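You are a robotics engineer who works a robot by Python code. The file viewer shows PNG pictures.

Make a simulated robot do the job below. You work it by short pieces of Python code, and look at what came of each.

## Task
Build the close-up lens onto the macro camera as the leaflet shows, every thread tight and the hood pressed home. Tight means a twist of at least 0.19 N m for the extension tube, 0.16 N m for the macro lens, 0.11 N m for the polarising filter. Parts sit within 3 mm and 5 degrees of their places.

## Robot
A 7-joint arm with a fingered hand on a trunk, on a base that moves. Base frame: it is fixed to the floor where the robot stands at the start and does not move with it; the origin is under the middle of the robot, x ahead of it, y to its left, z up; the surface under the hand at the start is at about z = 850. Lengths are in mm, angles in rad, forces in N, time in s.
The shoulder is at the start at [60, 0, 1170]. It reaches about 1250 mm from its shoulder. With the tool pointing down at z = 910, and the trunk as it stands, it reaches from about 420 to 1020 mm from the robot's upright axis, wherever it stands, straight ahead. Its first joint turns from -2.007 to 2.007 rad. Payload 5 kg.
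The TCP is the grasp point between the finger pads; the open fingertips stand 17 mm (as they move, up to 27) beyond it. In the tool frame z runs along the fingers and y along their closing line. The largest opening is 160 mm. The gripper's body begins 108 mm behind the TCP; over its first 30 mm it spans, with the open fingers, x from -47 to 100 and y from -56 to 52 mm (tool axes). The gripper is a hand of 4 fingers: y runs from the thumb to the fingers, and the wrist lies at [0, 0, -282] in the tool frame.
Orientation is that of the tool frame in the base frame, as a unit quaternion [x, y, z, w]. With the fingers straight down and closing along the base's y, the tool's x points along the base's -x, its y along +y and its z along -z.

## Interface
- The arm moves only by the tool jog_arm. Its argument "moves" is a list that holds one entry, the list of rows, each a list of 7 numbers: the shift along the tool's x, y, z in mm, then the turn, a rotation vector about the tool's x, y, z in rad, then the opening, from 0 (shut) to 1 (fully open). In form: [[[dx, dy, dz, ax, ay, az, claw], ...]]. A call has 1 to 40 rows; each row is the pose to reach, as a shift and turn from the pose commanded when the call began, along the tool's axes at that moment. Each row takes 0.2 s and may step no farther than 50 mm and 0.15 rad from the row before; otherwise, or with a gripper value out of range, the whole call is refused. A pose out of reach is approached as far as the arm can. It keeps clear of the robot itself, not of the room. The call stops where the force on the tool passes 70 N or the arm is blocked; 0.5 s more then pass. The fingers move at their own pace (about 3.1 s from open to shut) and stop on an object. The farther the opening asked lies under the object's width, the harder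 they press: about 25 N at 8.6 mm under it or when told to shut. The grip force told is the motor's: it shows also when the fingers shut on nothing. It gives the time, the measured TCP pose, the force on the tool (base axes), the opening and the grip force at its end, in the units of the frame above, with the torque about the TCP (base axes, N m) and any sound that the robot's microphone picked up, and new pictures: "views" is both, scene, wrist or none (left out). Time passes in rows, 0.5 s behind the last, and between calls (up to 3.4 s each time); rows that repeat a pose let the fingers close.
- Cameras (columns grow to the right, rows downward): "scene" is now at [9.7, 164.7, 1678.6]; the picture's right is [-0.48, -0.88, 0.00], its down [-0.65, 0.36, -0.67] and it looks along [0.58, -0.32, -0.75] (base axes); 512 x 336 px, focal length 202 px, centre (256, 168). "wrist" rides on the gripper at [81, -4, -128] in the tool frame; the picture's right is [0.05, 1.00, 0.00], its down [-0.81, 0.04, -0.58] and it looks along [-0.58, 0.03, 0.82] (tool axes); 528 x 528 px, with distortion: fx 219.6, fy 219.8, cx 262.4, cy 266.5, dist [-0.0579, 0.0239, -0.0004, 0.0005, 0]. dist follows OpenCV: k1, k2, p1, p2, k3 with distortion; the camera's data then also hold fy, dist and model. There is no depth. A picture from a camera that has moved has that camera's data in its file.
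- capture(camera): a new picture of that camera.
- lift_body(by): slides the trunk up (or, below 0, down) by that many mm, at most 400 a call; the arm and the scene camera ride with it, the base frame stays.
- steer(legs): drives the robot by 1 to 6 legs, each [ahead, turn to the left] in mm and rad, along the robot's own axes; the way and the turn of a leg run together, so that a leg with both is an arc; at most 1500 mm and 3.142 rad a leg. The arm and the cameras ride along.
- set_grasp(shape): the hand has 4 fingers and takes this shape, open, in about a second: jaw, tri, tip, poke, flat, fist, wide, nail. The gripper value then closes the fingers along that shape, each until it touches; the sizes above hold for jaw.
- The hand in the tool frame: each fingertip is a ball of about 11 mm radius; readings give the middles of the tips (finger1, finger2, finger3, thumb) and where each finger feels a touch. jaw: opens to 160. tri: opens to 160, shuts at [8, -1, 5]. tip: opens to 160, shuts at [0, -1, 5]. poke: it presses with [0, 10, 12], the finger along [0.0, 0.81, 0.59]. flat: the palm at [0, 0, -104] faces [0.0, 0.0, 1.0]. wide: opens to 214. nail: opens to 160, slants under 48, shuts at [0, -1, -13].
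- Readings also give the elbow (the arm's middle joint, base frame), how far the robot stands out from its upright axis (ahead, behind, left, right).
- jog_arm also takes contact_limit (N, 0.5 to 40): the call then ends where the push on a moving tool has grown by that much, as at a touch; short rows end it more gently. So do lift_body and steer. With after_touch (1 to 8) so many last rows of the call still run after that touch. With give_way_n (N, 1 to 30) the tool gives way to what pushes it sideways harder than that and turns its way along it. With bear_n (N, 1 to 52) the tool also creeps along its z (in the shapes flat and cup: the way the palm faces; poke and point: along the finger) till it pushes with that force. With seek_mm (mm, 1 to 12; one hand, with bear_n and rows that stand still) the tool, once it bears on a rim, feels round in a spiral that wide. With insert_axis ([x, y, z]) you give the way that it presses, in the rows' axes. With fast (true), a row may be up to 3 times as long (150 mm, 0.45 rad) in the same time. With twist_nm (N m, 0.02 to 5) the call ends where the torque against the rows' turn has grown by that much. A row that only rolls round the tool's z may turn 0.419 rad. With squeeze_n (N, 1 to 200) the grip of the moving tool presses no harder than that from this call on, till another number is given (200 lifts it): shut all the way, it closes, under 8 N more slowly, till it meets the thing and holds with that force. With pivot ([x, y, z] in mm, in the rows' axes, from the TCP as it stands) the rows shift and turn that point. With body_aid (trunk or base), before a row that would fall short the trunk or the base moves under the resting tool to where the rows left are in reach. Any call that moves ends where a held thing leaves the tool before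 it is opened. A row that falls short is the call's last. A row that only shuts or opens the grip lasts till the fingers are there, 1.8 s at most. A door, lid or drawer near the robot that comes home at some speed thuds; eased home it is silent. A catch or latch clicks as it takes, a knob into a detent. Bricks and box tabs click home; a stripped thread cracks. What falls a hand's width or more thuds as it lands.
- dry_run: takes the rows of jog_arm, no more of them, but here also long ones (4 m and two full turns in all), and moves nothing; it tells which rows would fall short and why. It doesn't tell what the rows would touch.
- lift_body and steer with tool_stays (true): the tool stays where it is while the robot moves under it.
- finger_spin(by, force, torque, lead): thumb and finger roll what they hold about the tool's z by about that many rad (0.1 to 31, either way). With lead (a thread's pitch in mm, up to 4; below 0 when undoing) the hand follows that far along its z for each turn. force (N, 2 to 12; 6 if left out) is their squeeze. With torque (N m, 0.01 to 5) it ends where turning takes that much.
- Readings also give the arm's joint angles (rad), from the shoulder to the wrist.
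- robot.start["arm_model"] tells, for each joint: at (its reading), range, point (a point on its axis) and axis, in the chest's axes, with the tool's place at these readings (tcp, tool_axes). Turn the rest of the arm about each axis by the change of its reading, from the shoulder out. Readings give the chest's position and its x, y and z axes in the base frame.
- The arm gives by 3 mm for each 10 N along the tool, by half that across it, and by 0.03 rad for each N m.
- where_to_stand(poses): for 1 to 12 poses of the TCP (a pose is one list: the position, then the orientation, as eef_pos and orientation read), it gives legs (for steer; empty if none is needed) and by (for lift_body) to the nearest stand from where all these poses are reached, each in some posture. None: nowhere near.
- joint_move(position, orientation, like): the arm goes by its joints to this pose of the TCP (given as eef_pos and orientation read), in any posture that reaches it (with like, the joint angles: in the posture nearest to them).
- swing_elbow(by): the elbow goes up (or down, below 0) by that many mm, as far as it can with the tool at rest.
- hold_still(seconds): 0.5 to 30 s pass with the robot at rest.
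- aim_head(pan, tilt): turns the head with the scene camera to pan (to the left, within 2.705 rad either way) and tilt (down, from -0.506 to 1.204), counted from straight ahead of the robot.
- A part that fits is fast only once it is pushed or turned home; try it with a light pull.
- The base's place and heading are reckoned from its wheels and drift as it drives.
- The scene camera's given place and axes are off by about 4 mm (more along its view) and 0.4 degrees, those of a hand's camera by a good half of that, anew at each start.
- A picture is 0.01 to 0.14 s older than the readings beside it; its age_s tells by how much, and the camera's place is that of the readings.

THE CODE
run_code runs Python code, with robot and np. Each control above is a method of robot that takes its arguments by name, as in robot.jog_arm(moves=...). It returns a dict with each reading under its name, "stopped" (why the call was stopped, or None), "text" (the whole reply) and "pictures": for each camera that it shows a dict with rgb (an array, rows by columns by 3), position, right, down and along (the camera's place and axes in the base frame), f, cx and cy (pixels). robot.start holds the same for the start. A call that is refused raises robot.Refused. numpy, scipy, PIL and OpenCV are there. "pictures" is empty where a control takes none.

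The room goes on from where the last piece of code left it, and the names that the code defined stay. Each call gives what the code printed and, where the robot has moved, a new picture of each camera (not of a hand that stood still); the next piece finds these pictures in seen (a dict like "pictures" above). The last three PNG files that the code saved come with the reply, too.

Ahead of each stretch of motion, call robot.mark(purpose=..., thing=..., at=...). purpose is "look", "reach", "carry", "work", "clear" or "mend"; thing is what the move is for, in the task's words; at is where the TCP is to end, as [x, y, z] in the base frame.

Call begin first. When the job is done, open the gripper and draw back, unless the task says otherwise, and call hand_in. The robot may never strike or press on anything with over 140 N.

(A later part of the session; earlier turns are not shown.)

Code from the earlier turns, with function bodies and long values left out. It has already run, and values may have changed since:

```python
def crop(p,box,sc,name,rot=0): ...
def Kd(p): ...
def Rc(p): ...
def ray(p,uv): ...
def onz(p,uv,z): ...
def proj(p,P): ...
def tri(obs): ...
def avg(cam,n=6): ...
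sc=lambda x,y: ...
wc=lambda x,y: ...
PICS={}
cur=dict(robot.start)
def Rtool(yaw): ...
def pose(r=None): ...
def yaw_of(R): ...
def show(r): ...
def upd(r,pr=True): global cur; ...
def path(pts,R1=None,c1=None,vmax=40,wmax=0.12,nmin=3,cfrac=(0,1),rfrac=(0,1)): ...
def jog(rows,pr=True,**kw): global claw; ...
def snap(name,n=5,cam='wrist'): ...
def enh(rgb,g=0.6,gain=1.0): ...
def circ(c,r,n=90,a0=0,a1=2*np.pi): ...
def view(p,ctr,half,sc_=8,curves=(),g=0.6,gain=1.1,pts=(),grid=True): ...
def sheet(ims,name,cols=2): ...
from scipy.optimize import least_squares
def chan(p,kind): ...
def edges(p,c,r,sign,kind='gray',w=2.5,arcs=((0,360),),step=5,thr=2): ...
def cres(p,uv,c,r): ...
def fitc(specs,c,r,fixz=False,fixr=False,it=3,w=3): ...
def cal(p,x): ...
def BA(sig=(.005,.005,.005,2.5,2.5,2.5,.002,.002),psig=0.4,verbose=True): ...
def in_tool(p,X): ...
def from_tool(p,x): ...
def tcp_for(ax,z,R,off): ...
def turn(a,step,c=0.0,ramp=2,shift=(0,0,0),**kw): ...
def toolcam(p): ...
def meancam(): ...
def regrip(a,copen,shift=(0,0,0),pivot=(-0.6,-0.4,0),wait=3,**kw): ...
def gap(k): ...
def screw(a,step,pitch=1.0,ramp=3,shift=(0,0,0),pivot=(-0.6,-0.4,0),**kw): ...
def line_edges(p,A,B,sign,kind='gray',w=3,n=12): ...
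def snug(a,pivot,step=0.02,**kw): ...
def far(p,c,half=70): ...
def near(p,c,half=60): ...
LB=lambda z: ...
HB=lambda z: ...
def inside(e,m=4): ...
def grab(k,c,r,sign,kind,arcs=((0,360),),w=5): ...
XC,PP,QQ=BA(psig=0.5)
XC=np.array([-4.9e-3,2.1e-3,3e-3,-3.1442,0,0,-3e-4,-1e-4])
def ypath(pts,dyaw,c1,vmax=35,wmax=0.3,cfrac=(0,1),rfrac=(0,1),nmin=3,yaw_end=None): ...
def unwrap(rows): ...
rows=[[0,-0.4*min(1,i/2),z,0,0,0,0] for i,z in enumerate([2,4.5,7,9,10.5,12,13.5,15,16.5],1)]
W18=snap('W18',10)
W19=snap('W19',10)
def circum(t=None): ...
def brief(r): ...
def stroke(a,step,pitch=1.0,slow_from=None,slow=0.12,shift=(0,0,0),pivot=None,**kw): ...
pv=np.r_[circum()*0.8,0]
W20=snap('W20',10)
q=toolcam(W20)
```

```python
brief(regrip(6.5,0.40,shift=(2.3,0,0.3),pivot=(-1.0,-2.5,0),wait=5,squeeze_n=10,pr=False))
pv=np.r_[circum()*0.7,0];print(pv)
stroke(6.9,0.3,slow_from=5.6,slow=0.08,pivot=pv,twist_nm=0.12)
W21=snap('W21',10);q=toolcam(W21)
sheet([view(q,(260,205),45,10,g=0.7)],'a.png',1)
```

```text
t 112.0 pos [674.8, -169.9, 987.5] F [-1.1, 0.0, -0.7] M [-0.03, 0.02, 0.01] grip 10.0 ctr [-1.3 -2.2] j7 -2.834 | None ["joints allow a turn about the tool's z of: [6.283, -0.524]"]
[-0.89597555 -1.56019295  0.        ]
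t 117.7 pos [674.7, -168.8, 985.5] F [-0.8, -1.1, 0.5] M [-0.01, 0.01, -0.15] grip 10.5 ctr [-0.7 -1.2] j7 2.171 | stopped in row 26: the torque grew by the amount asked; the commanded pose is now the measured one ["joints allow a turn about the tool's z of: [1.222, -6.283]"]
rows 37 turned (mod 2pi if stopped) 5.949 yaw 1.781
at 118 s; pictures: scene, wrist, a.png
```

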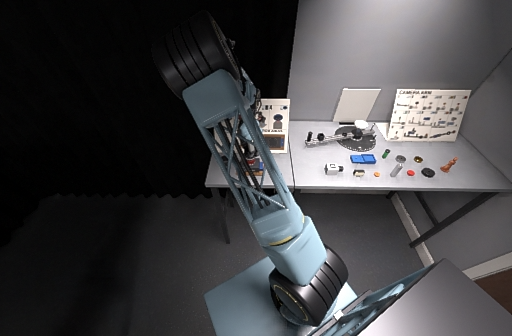

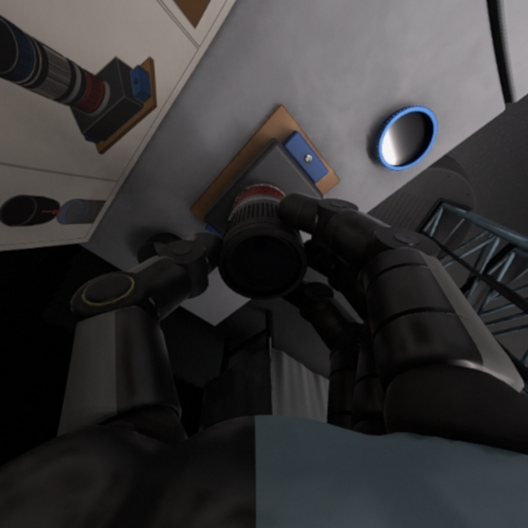

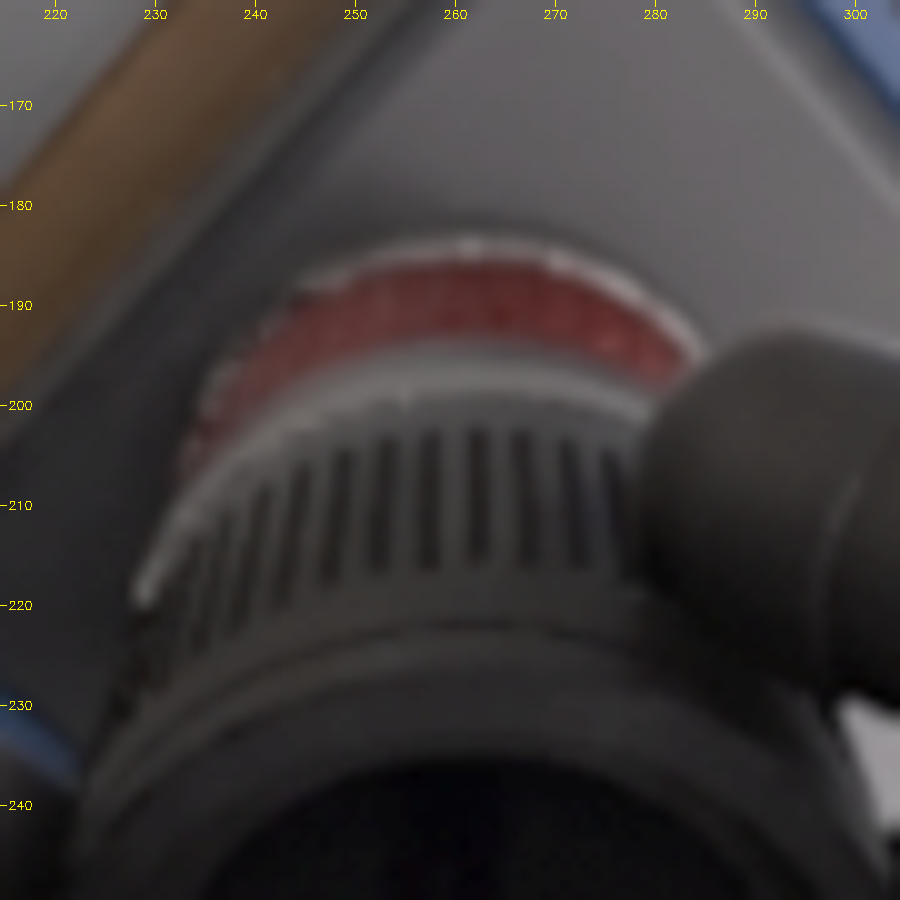

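```python
r=snug(0.065,(-0.7,-1.2,0),twist_nm=0.5,squeeze_n=12)
```

```text
asked 0.065 turned 0.051 M [-0.01, 0.02, 0.22] F [-0.7, -0.5, -0.9] pos [674.8, -168.9, 985.3] grip 12.2 [[30.1, 18.7, 6.1], [0.2, 36.5, 5.6], [-29.6, 21.3, 5.9], [0.5, -36.9, 3.5]] None []
at 119 s; pictures: scene, wrist
```

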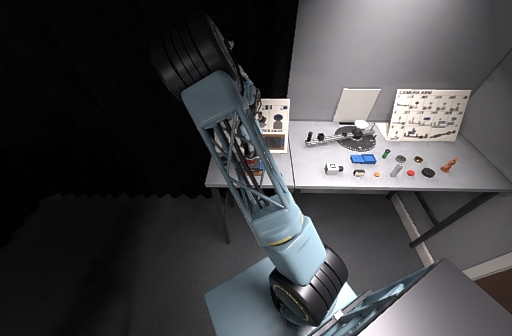

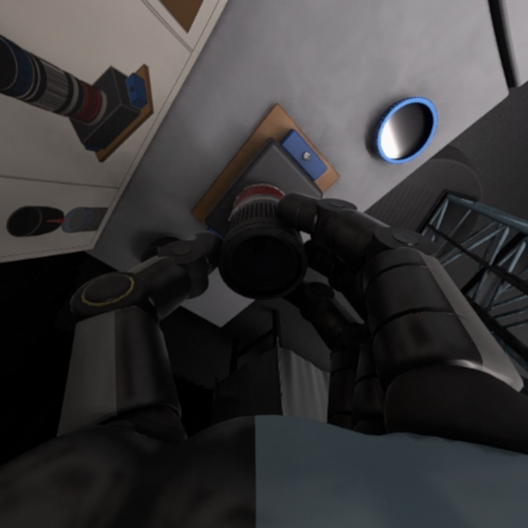

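```python
r=snug(0.04,(-0.7,-1.2,0),twist_nm=0.2)
W22=snap('W22',8)
C={k:cal(p,XC) for k,p in PICS.items()}
q=QQ['f_in']
cf,rf,E=fitc([(C[k],1,'blue') for k in('W1','W8','W15','W16','W17','W19','W20','W21')],[551.5,-262,871],23.8)
FB=lambda z:np.r_[cf[:2],z]
sheet([view(C['W15'],(381,156),55,8,[circ(cf,rf),circ(cf,27.7),circ(FB(862),27.7)]),view(C['W15'],(381,156),55,8),view(C['W8'],(120,241),40,11,[circ(cf,rf),circ(cf,27.7),circ(FB(862),27.7)]),view(C['W8'],(120,241),40,11)],'a.png',2)
```

```text
asked 0.04 turned 0.043 M [0.01, -0.02, 0.24] F [-0.8, 0.1, -0.3] pos [674.8, -169.1, 985.3] grip 11.9 [[30.5, 16.8, 5.2], [0.2, 36.5, 5.6], [-29.6, 21.3, 5.9], [0.5, -36.9, 3.5]] None []
c [ 551.21 -261.07  872.76] r 23.71 rms 0.77 [48, 55, 16, 14, 70, 41, 30, 63]
at 119 s; pictures: scene, wrist, a.png
```

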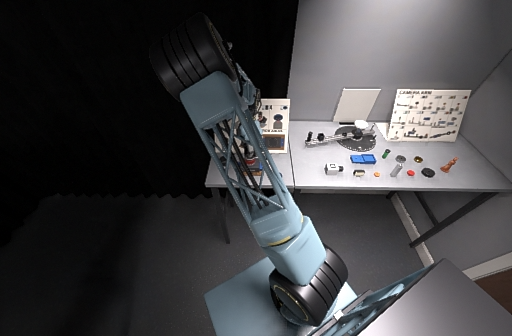

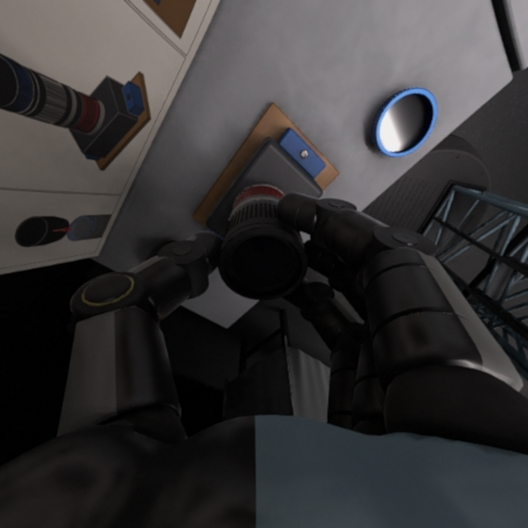

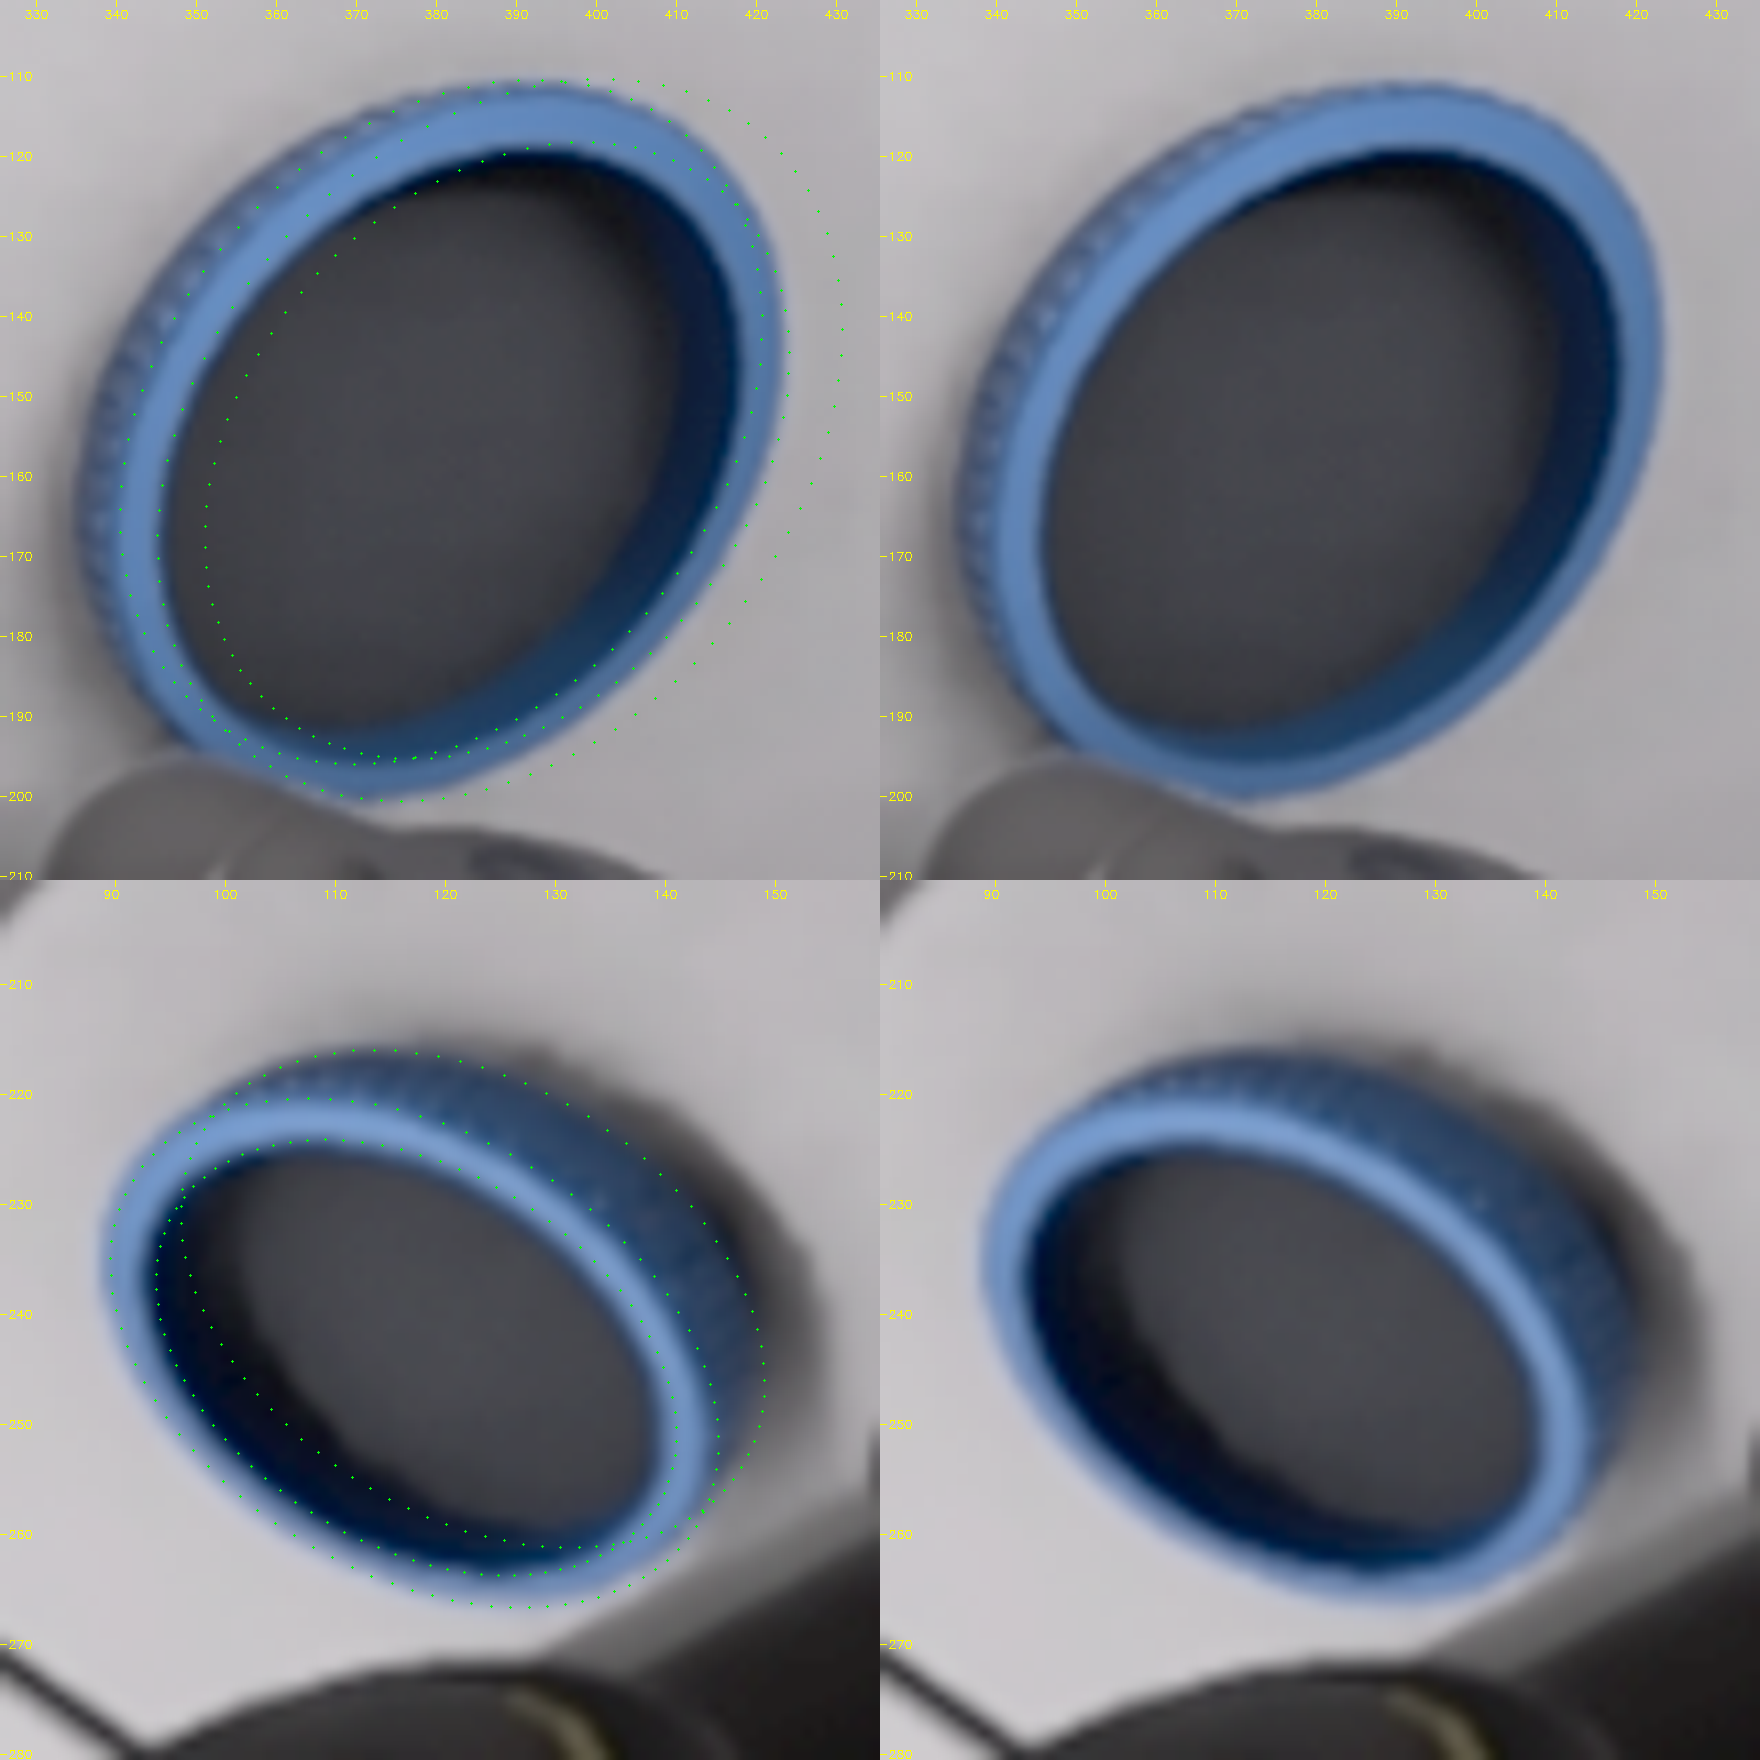

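```python
for k in('W21','W22'):
    g=chan(PICS[k],'gray')[206:213,244:278].mean(0);print(k,g.round(0))
obs={}
for k in('W1','W8','W15','W16','W17','W19','W21','W5','W11'):
    obs[k]=grab(k,[552,-262,870.5],23.8,1,'b' if k in('W8','W15','W16') else 'blue',w=7)[1]
def f(x): return np.concatenate([cres(C[k],e,x[:3],x[3]) for k,e in obs.items()])
o=least_squares(f,[552,-262,870.5,23.8]);print(o.x,np.std(o.fun))
for k in('W15','W16','W8','W1'):
    o1=least_squares(lambda x:cres(C[k],obs[k],x[:3],23.8),o.x[:3]);print(k,o1.x,np.std(o1.fun))
    c=o1.x
    e=edges(C[k],c-[0,0,11],27.7,-1,'blue',w=3,arcs=near(C[k],c,45))
    e2=edges(C[k],c,27.7,-1,'blue',w=3,arcs=far(C[k],c,50))
    ro=least_squares(lambda x:cres(C[k],e2,c,x[0]),[27.7]).x[0]
    o2=least_squares(lambda x:cres(C[k],e,c-[0,0,x[0]],ro),[11]);print('  r_out',ro,'body h',o2.x,len(e))
```

```text
W21 [21. 21. 29. 27. 18. 16. 24. 24. 18. 15. 21. 26. 22. 15. 16. 27. 30. 24.
 14. 16. 26. 27. 21. 14. 17. 23. 23. 16. 14. 20. 24. 18. 11. 15.]
W22 [29. 31. 23. 18. 25. 29. 23. 16. 20. 28. 28. 17. 14. 20. 26. 24. 15. 15.
 21. 24. 20. 14. 17. 22. 22. 14. 12. 18. 22. 19. 12. 14. 18. 15.]
W1 [ 552.4 -262.   870.5] 72 0.16
W8 [ 548.9 -263.4  870.5] 72 0.08
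W15 [ 552.6 -263.4  870.5] 66 0.18
W16 [ 552.3 -263.7  870.5] 72 0.15
W17 [ 550.  -261.6  870.5] 72 0.19
W19 [ 549.4 -259.9  870.5] 72 0.16
W21 [ 550.2 -260.3  870.5] 72 0.24
W5 [ 551.7 -262.   870.5] 46 0.26
W11 [ 550.5 -261.1  870.5] 40 0.3
[ 551.43757536 -262.00163442  870.59809458   23.90211281] 1.7171829734141073
W15 [ 552.86489399 -264.62299861  872.87857957] 0.08343983815219262
  r_out 26.956839690795164 body h [12.50839794] 12
W16 [ 552.47635923 -264.76857801  872.48508854] 0.09790980824346882
  r_out 26.9482454476331 body h [12.62270061] 13
W8 [ 549.60208033 -262.30935639  871.87197398] 0.07564530035596018
  r_out 27.695652912820073 body h [12.4511411] 18
W1 [ 552.55665288 -261.49541921  871.68158384] 0.1558153398989643
  r_out 27.59362136476958 body h [1.45028619] 2
at 119 s; pictures: none, as the robot has not moved
```

```python
p0,R0=pose();y0=yaw_of(R0)-2*np.pi
FIL=np.array([551.8,-263.2])
tgt=tcp_for(FIL,882,Rtool(0.5),np.array([-0.7,-1.4,0]))
claw=0.5
rows=unwrap([[0,0,0,0,0,0,0.5]]+ypath([p0+[0,0,78],[*(0.5*(p0[:2]+tgt[:2])),1066],[*tgt[:2],1040],tgt],0.5-y0,0.5,vmax=32,wmax=0.38,rfrac=(0,0.85)))
claw=0
A=np.array(rows);print(len(rows),np.c_[p0+R0.apply(A[:,:3]),A[:,5]].round(1).tolist())
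d=robot.dry_run(moves=[rows])['text'];print(d)
if d.startswith('every row'):
    robot.mark(purpose='reach',thing='polarising filter',at=[float(x) for x in tgt])
    jog(rows,fast=True)
    W23=snap('W23',10);q=toolcam(W23)
    zt=871.5-pose()[0][2]
    c,r,E=fitc([(q,1,'b')],[2,0,zt],23.85,fixr=True,w=5)
    c1,r1,E=fitc([(q,1,'b')],[*c[:2],zt],23.85,fixz=True,w=3)
    sheet([view(q,(262,240),60,8,[circ(c,r),circ(c,27.5),circ(c-[0,0,12],27.5)],g=0.7)],'a.png',1)
```

```text
25 [[674.8, -169.1, 985.3, 0.0], [674.8, -169.1, 987.2, -0.0], [674.8, -169.1, 992.5, -0.1], [674.8, -169.1, 1001.1, -0.3], [674.8, -169.1, 1012.5, -0.5], [674.3, -169.5, 1026.4, -0.8], [672.2, -171.1, 1042.4, -1.1], [664.3, -177.0, 1057.1, -1.4], [649.7, -187.9, 1064.0, -1.7], [632.9, -200.5, 1064.7, -2.1], [615.5, -213.6, 1062.9, -2.5], [597.7, -226.9, 1058.8, -2.8], [580.1, -240.1, 1052.4, -3.2], [565.5, -251.1, 1039.2, -3.6], [556.9, -257.5, 1019.4, -3.9], [553.1, -260.4, 998.0, -4.2], [551.4, -261.7, 977.2, -4.5], [550.8, -262.1, 957.5, -4.7], [550.5, -262.3, 939.4, -4.9], [550.5, -262.3, 923.2, -5.0], [550.5, -262.3, 909.2, -5.1], [550.5, -262.3, 897.8, -5.1], [550.5, -262.3, 889.2, -5.1], [550.5, -262.3, 883.9, -5.1], [550.5, -262.3, 882.0, -5.1]]
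every row is in reach
fingertips at the last pose, as now bent (base frame): [[516.0, -261.0, 877.0], [533.0, -229.0, 877.0], [567.0, -229.0, 877.0], [568.0, -295.0, 879.0]]
t: 126.2
eef_pos: [552.1, -262.1, 883.3]
orientation: [-0.243, 0.97, 0.0, 0.002]
ft_force: [0.6, -0.1, -0.8]
moment: [-0.04, -0.01, -0.01]
width: 80.4
gripper_force: 0.1
shape: jaw
fingertips: [[29.9, 50.3, 6.1], [-0.5, 50.4, 6.2], [-30.5, 50.2, 5.6], [0.0, -53.0, 3.9]]
joint angles: [0.663, 0.599, 0.208, 2.094, -0.257, 0.471, -2.321]
elbow: [313.7, -186.5, 1558.9]
joints allow a turn about the tool's z of: [6.283, -1.396]
trunk travel left (down, up): [-523.0, 467.0]
robot x, y, heading: [-0.8, 3.2, 0.0]
stands out: [613.0, 310.0, 350.0, 351.0]
chest position: [-0.8, 0.1, 1167.8]
chest axes: [[1.0, 0.0, 0.0], [0.0, 1.0, 0.0], [0.0, 0.0, 1.0]]
head pan, tilt: [-0.504, 0.841]
c [ -1.11  -0.91 -10.68] r 23.85 rms 0.1 [68]
c [ -0.48  -0.89 -11.8 ] r 24.04 rms 0.1 [68]
at 126 s; pictures: scene, wrist, a.png
```

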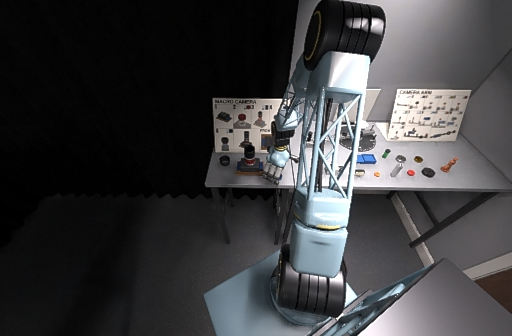

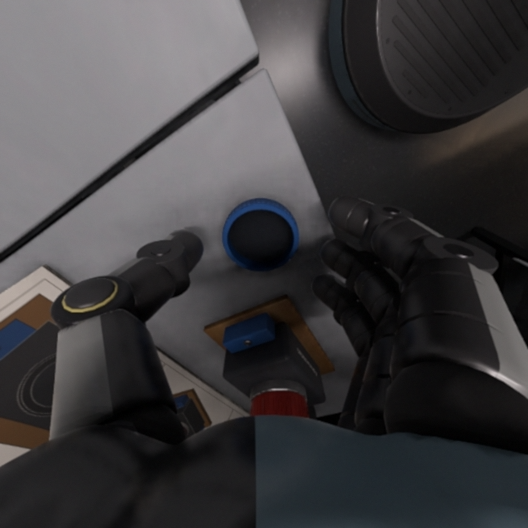

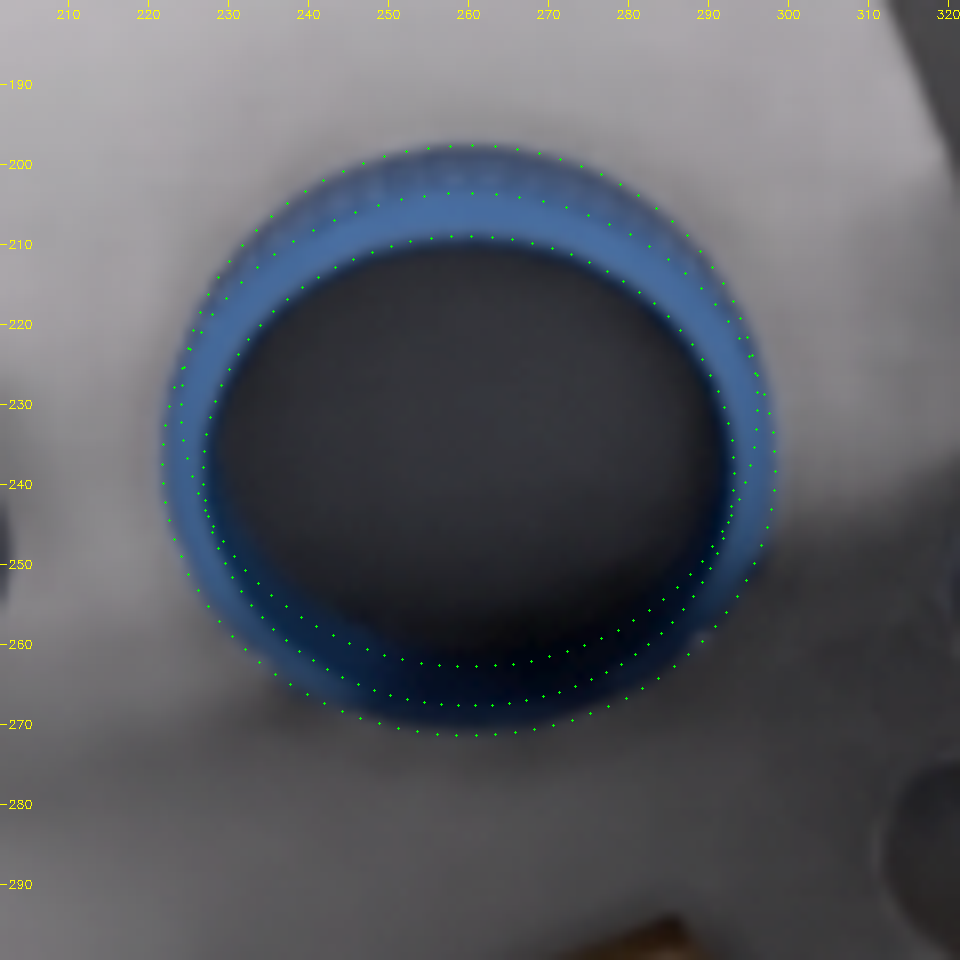

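```python
rows=[[2.3*min(1,i/3),-0.9*min(1,i/3),z,0,0,0,max(0.42,0.5-0.03*i)] for i,z in enumerate([2.5,5,7.5,9.5,11,12.5,14,15.5,17],1)]
jog(rows,contact_limit=2.5)
W24=snap('W24',10);q=toolcam(W24)
zt=871.5-pose()[0][2]
c,r,E=fitc([(q,1,'b')],[2,0,zt],23.85,fixr=True,w=5)
c1,r1,E=fitc([(q,1,'b')],[*c[:2],zt],23.85,fixz=True,w=3)
```

```text
t: 128.5
eef_pos: [549.8, -264.8, 868.5]
orientation: [-0.243, 0.97, 0.0, 0.002]
ft_force: [0.2, -0.7, 0.8]
moment: [0.01, 0.01, -0.02]
width: 67.0
gripper_force: 0.0
shape: jaw
fingertips: [[30.7, 44.4, 5.9], [-0.4, 44.0, 6.3], [-30.0, 43.2, 6.2], [-0.1, -45.5, 3.7]]
touch: [-, [3.5, 45.3, 19.3], -, -]
joint angles: [0.663, 0.625, 0.201, 2.093, -0.267, 0.447, -2.318]
elbow: [324.2, -192.8, 1546.7]
joints allow a turn about the tool's z of: [6.283, -1.396]
trunk travel left (down, up): [-522.0, 468.0]
robot x, y, heading: [-0.8, 3.2, 0.0]
stands out: [612.0, 310.0, 350.0, 352.0]
chest position: [-0.7, -0.0, 1167.8]
chest axes: [[1.0, 0.0, -0.0001], [0.0, 1.0, 0.0], [0.0001, 0.0, 1.0]]
head pan, tilt: [-0.504, 0.841]
stopped in row 9: the force on the tool changed by as much as was asked; the commanded pose now lies on the row's line, as far along as the tool got
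c [1.39 0.93 4.13] r 23.85 rms 0.11 [68]
c [2.12 0.98 3.  ] r 24.07 rms 0.11 [68]
at 129 s; pictures: scene, wrist
```

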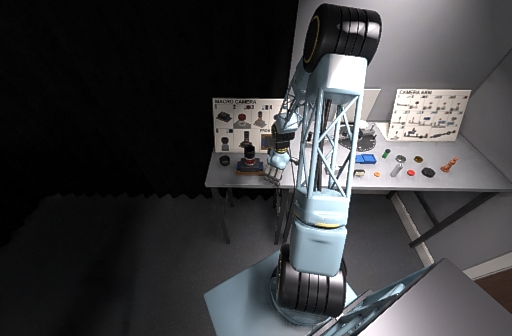

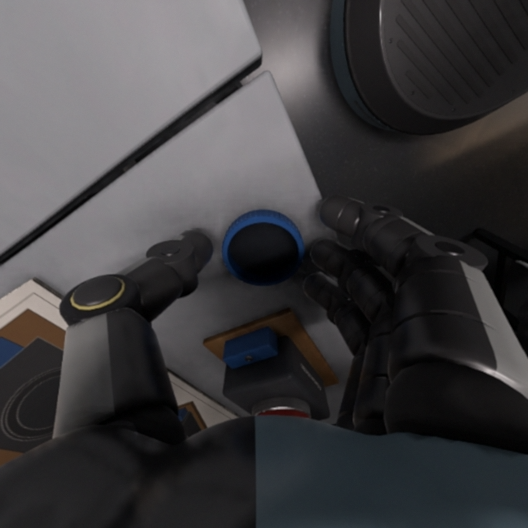

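```python
rows=[[0,0.7,-1.2,0,0,0,0.40]]+[[0,0.7,-1.2,0,0,0,0]]*6
jog(rows,squeeze_n=10)
W25=snap('W25',10);q=toolcam(W25)
zt=871.5-pose()[0][2]
c,r,E=fitc([(q,1,'b')],[2,0,zt],23.85,fixr=True,w=4)
c1,r1,E=fitc([(q,1,'b')],[*c[:2],zt],23.85,fixz=True,w=3);print(circum())
sheet([view(q,(262,245),60,8,[circ(c,r),circ(c,27.5),circ(c-[0,0,12],27.5)],g=0.7)],'a.png',1)
```

```text
t: 130.8
eef_pos: [550.3, -263.6, 868.5]
orientation: [-0.243, 0.97, 0.0, 0.002]
ft_force: [0.2, 0.6, -0.5]
mean force: [-0.04, 0.25, 0.1]
moment: [-0.02, 0.03, 0.0]
width: 43.3
gripper_force: 5.1
shape: jaw
fingertips: [[30.9, 20.7, 6.8], [0.1, 39.9, 5.7], [-30.4, 24.2, 5.5], [-0.3, -38.9, 4.2]]
touch: [[23.3, 15.2, 7.0], -, -, [0.5, -27.1, 3.9]]
joint angles: [0.661, 0.621, 0.199, 2.096, -0.267, 0.447, -2.316]
elbow: [321.1, -193.0, 1547.9]
joints allow a turn about the tool's z of: [6.283, -1.396]
trunk travel left (down, up): [-522.0, 468.0]
robot x, y, heading: [-0.8, 3.2, 0.0]
stands out: [611.0, 310.0, 350.0, 350.0]
chest position: [-0.7, -0.0, 1167.8]
chest axes: [[1.0, 0.0, -0.0001], [0.0, 1.0, 0.0001], [0.0001, -0.0001, 1.0]]
head pan, tilt: [-0.504, 0.841]
c [0.54 0.5  3.07] r 23.85 rms 0.11 [61]
c [0.58 0.5  3.  ] r 23.86 rms 0.11 [61]
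[-1.06232792 -0.53448606]
at 131 s; pictures: scene, wrist, a.png
```

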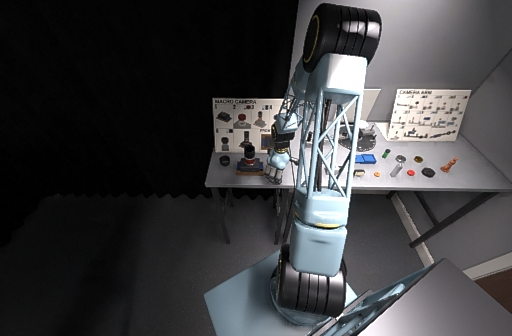

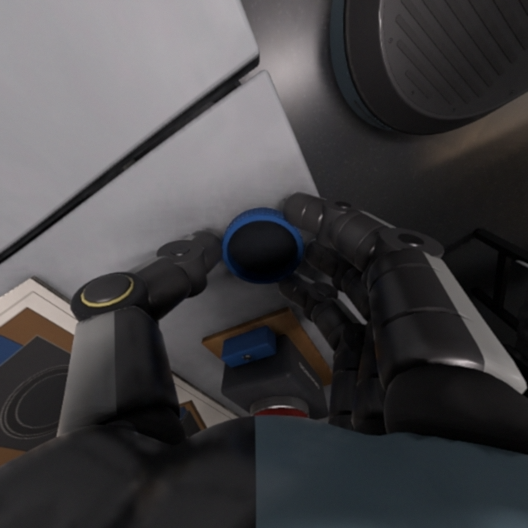

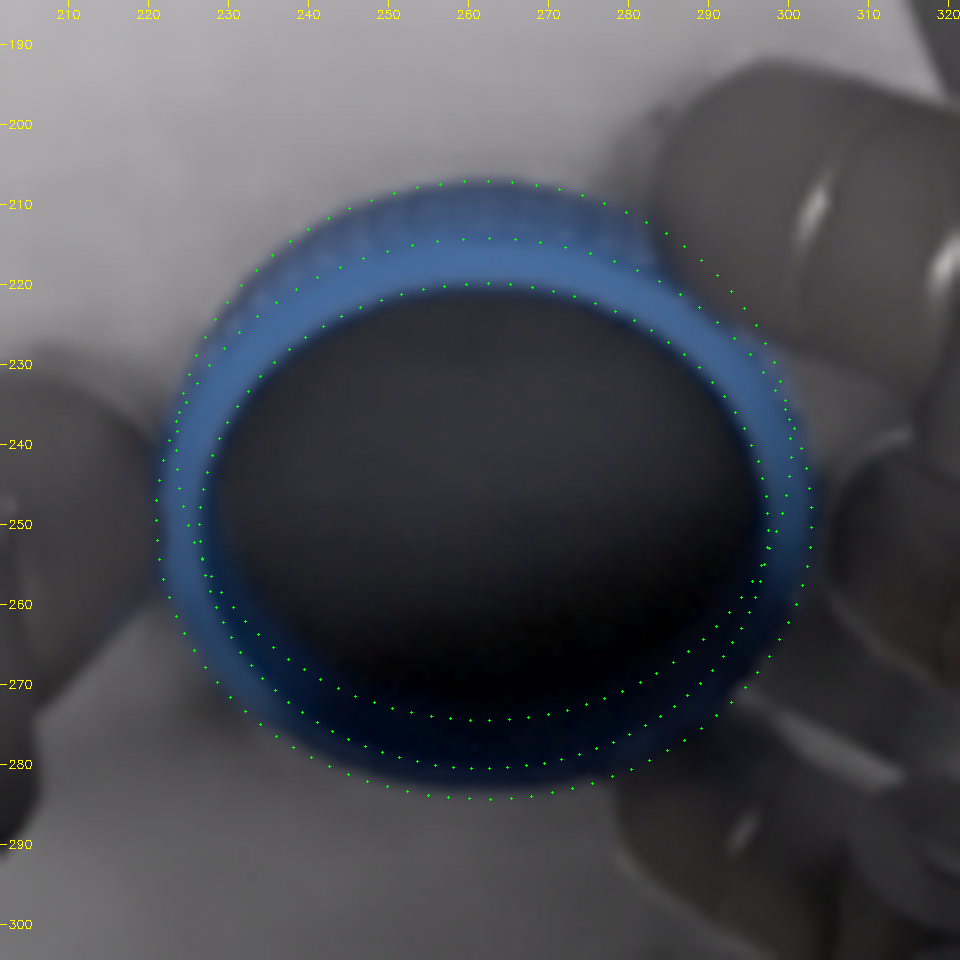

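```python
upd(robot.hold_still(seconds=0.7))
W26=snap('W26',10);q=toolcam(W26)
c,r,E=fitc([(q,1,'b')],c,23.85,fixr=True,w=3);print(circum())
sheet([view(q,(262,245),60,8,[circ(c,r),circ(c,27.5),circ(c-[0,0,12],27.5)],g=0.7)],'a.png',1)
```

```text
t: 131.5
eef_pos: [550.3, -263.6, 868.7]
orientation: [-0.243, 0.97, 0.0, 0.002]
ft_force: [0.1, 0.3, 0.8]
mean force: [-0.19, 0.16, 0.13]
moment: [0.02, -0.02, -0.02]
width: 40.2
gripper_force: 9.7
shape: jaw
fingertips: [[30.6, 19.5, 6.2], [0.6, 38.1, 5.5], [-30.0, 23.2, 6.7], [0.3, -35.8, 3.6]]
touch: [[22.4, 16.5, 6.8], [0.1, 28.7, 5.5], [-23.7, 17.5, 6.7], [-0.1, -26.3, 3.7]]
joint angles: [0.661, 0.621, 0.201, 2.096, -0.267, 0.447, -2.316]
elbow: [321.1, -193.0, 1547.9]
trunk travel left (down, up): [-522.0, 468.0]
robot x, y, heading: [-0.8, 3.2, 0.0]
stands out: [611.0, 310.0, 350.0, 350.0]
chest position: [-0.8, 0.1, 1167.8]
chest axes: [[1.0, 0.0, 0.0], [0.0, 1.0, 0.0], [0.0, 0.0, 1.0]]
head pan, tilt: [-0.504, 0.841]
c [1.36 1.63 3.03] r 23.85 rms 0.21 [59]
[-0.95243006  0.8372266 ]
at 131 s; pictures: scene, wrist, a.png
```

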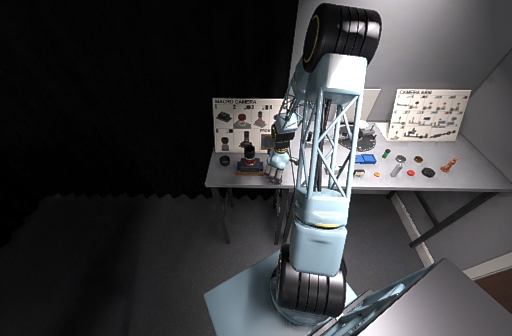

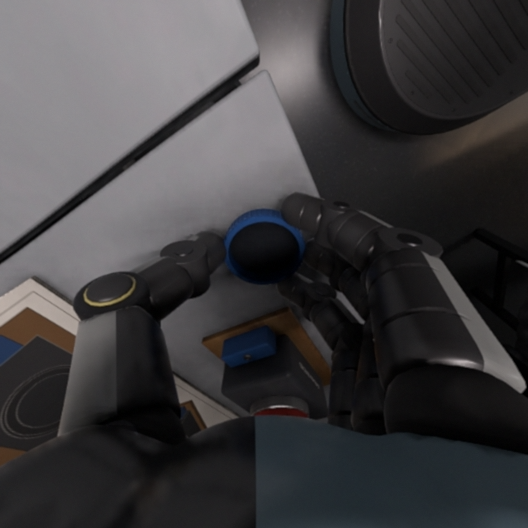

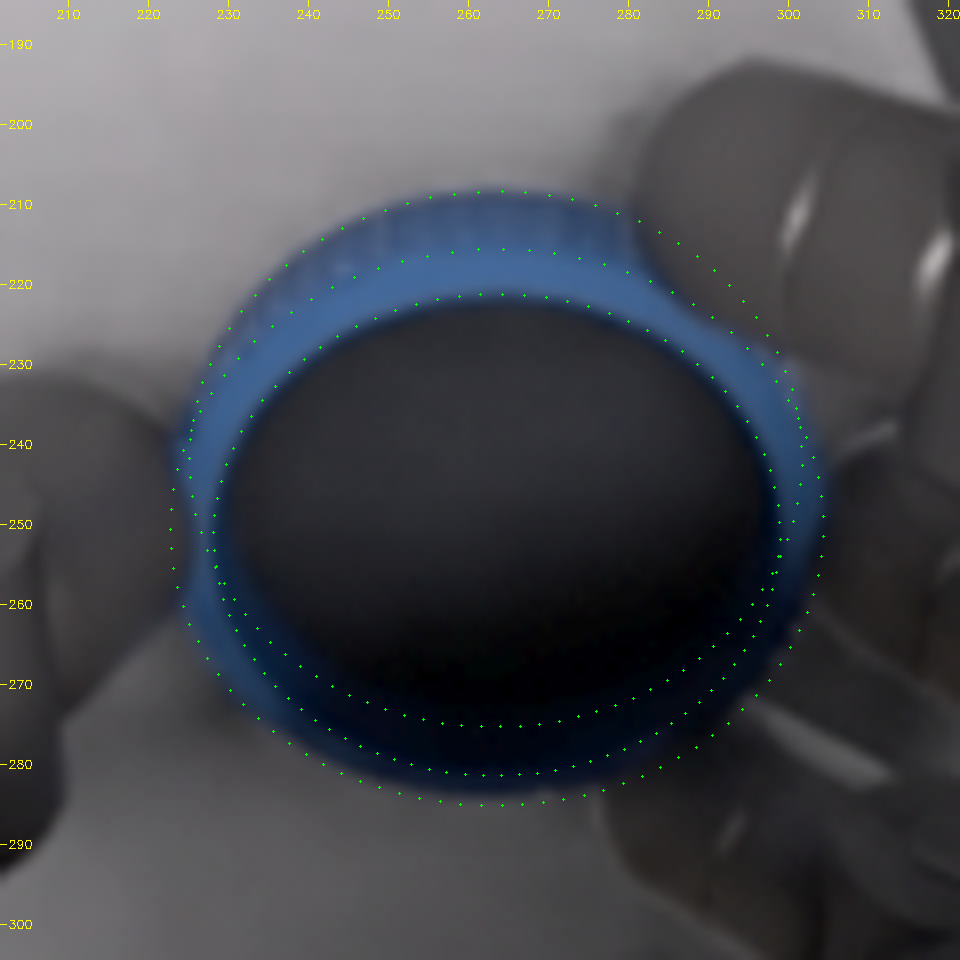

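```python
p0,R0=pose();AX=np.array([675.0,-168.6]);off=np.array([-0.7,0.5,0])
tgt=tcp_for(AX,1033,Rtool(1.45),off)
rows=ypath([p0+[0,0,150],[*(0.6*p0[:2]+0.4*tgt[:2]),1056],[*tgt[:2],1054],tgt],1.45-yaw_of(R0),0.0,vmax=34,wmax=0.13,rfrac=(0.1,0.95))
A=np.array(rows);P=p0+R0.apply(A[:,:3]);print(np.c_[np.linalg.norm(P[:,:2]-AX,axis=1),P[:,2]].round(0).tolist())
d=robot.dry_run(moves=[rows])['text'];print(d)
if d.startswith('every row'):
    robot.mark(purpose='carry',thing='polarising filter',at=[float(x) for x in tgt])
    jog(rows)
    W27=snap('W27',12);q=toolcam(W27)
    c,r,E=fitc([(q,1,'b')],c,23.85,fixr=True,w=3);print(circum())
    sheet([view(q,(262,235),65,7,[circ(c,r),circ(c,27.5),circ(c-[0,0,12],27.5)],g=0.6),view(q,(262,205),45,10,g=0.6)],'a.png',2)
```

```text
[[157.0, 873.0], [157.0, 884.0], [157.0, 902.0], [157.0, 925.0], [156.0, 952.0], [154.0, 981.0], [146.0, 1012.0], [127.0, 1036.0], [98.0, 1049.0], [69.0, 1054.0], [43.0, 1055.0], [20.0, 1053.0], [3.0, 1048.0], [1.0, 1037.0], [1.0, 1033.0]]
every row is in reach
fingertips at the last pose, as now bent (base frame): [[650.0, -196.0, 1028.0], [636.0, -164.0, 1028.0], [654.0, -136.0, 1027.0], [709.0, -173.0, 1030.0]]
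t: 135.0
eef_pos: [673.0, -169.4, 1034.2]
orientation: [-0.662, 0.749, -0.001, 0.001]
ft_force: [0.7, 0.2, -1.2]
moment: [0.02, 0.03, 0.01]
width: 40.3
gripper_force: 10.4
shape: jaw
fingertips: [[30.7, 19.3, 5.3], [0.1, 36.8, 6.3], [-29.9, 22.3, 6.5], [-0.2, -36.6, 4.8]]
touch: [[21.5, 16.7, 6.1], [-0.1, 28.0, 6.4], [-23.6, 16.7, 5.7], [0.0, -26.5, 4.0]]
joint angles: [0.81, 0.572, 0.716, 1.838, -0.469, 0.904, -2.894]
elbow: [285.3, -195.3, 1569.1]
joints allow a turn about the tool's z of: [6.283, -0.524]
trunk travel left (down, up): [-522.0, 468.0]
robot x, y, heading: [-0.8, 3.2, 0.0]
stands out: [761.0, 310.0, 350.0, 350.0]
chest position: [-0.5, -0.0, 1167.9]
chest axes: [[1.0, 0.0, -0.0002], [0.0, 1.0, 0.0001], [0.0002, -0.0001, 1.0]]
head pan, tilt: [-0.504, 0.841]
c [1.47 1.31 2.77] r 23.85 rms 0.2 [59]
[-0.62354148  0.12446211]
at 135 s; pictures: scene, wrist, a.png
```

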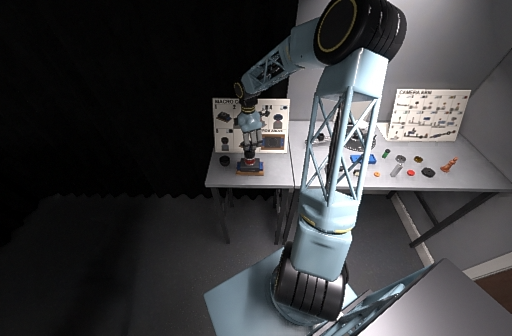

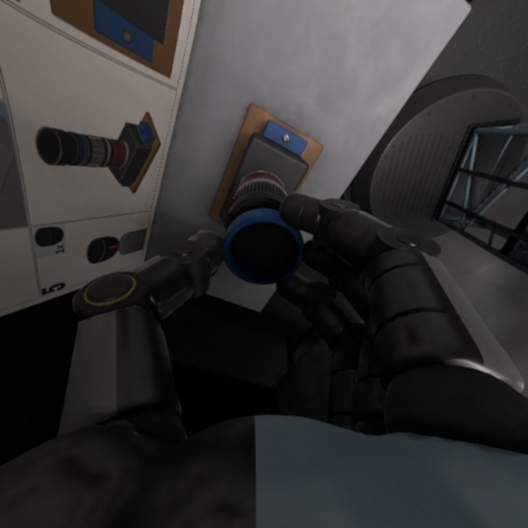

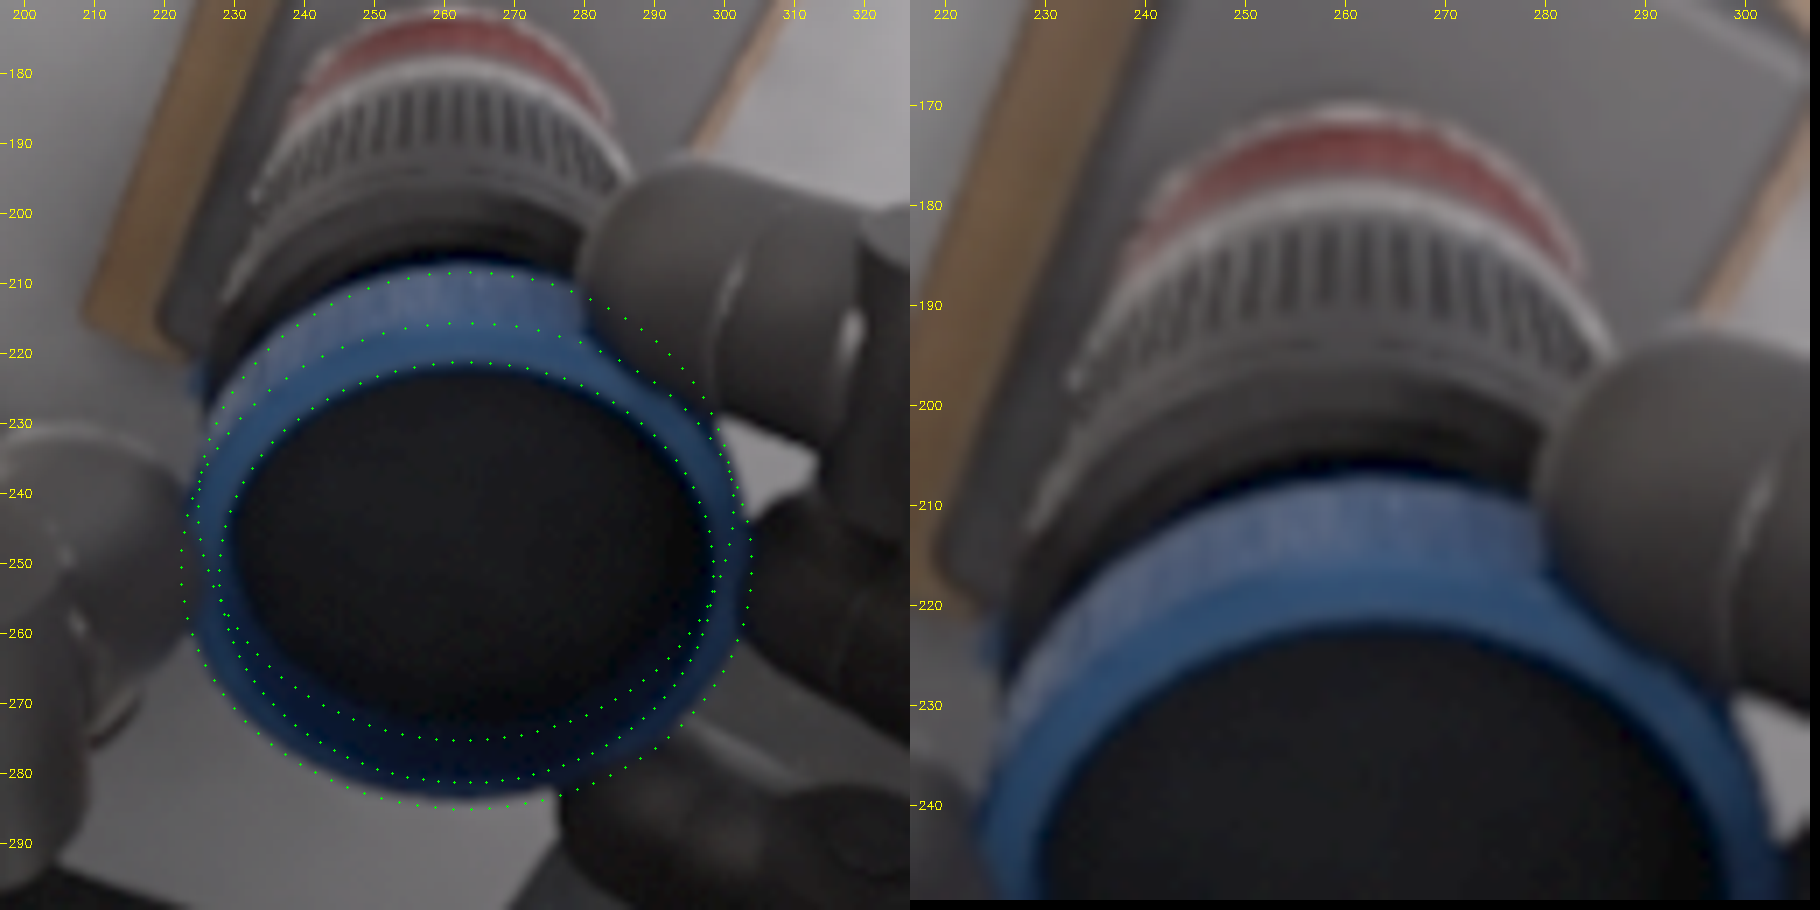

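```python
zc=pose()[0][2]
tb,_,_=fitc([(q,-1,'red',((120,235),))],[2,0,917.6-zc],26.78,fixz=True,fixr=True,w=3)
lb,_,_=fitc([(q,1,'red',((135,225),))],[2,0,1005.9-56-zc],28.8,fixz=True,fixr=True,w=2.5)
lt,_,E=fitc([(q,1,'gray',((135,225),))],[2,0,1005.9-zc],27.6,fixz=True,fixr=True,w=2.5)
fb,_,E2=fitc([(q,-1,'b',((150,235),))],c-[0,0,12],27.5,fixz=True,fixr=True,w=2.5)
sheet([view(q,(262,205),45,10,[circ(lt,27.6),circ(fb,27.5)],g=0.6)],'a.png',1)
```

```text
c [   0.84   -0.62 -116.6 ] r 26.78 rms 0.4 [23]
c [  0.71  -1.25 -84.3 ] r 28.8 rms 0.53 [18]
c [  1.59   3.09 -28.3 ] r 27.6 rms 0.74 [10]
c [ 0.92  0.99 -9.23] r 27.5 rms 0.09 [15]
at 135 s; pictures: a.png
```

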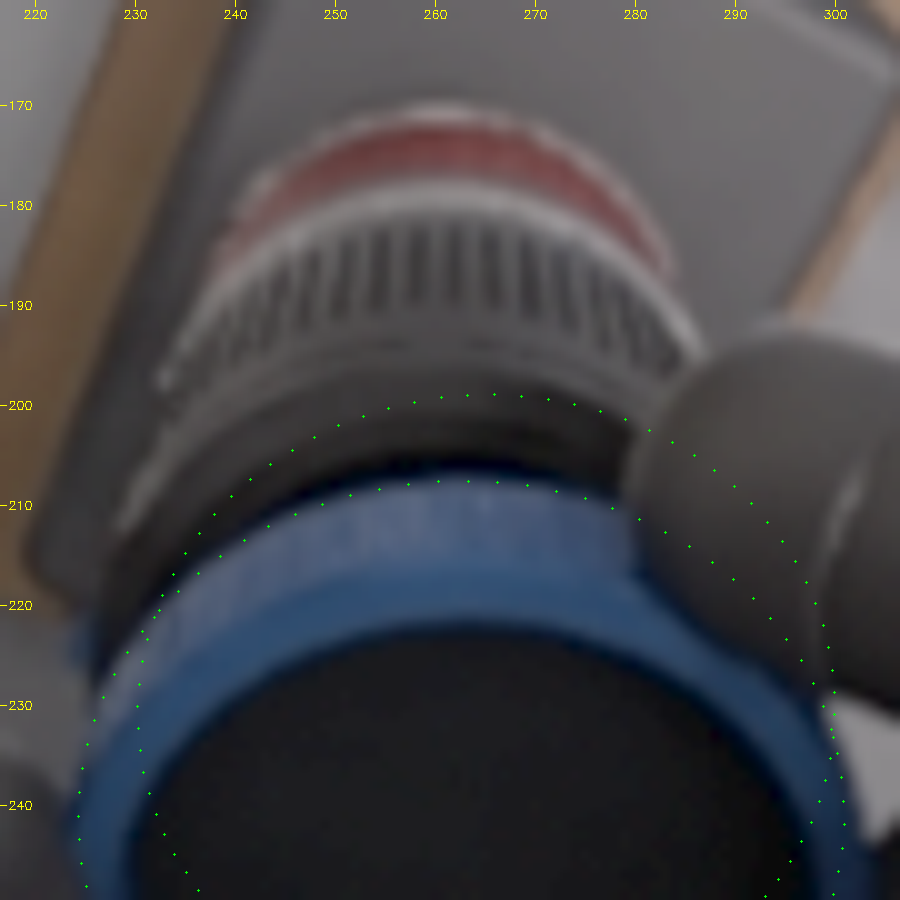

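```python
lt,_,E=fitc([(q,1,'gray',((140,240),))],[-0.3,-0.5,1005.9-zc],27.6,fixz=True,fixr=True,w=1.5)
li,_,E3=fitc([(q,1,'gray',((140,235),))],[0.0,-0.5,1005.9-zc],24.3,fixz=True,fixr=True,w=1.5)
sheet([view(q,(262,205),45,10,[circ(lt,27.6),circ(li,24.3)],g=0.5,gain=1.4,pts=np.r_[E[0][1],E3[0][1]])],'a.png',1)
# same near-edge measure on the lens when it was gripped
for k in('W20','W22'):
    qq=toolcam(PICS[k]);a,_,_=fitc([(qq,1,'gray',((-60,60),))],[1.5,0,19.5],27.6,fixz=True,fixr=True,w=3)
    b,_,_=fitc([(qq,-1,'red',((120,235),))],[2,0,917.6-PICS[k]['tcp'][2]],26.78,fixz=True,fixr=True,w=3)
```

```text
c [ -0.29  -1.14 -28.3 ] r 27.6 rms 0.19 [18]
c [ -0.21  -0.84 -28.3 ] r 24.3 rms 0.34 [16]
c [ 0.97 -2.22 19.5 ] r 27.6 rms 0.25 [17]
c [  3.16  -2.19 -70.3 ] r 26.78 rms 0.1 [19]
c [ 0.26  0.89 19.5 ] r 27.6 rms 0.32 [19]
c [  1.93   0.34 -67.7 ] r 26.78 rms 0.17 [20]
at 135 s; pictures: a.png
```

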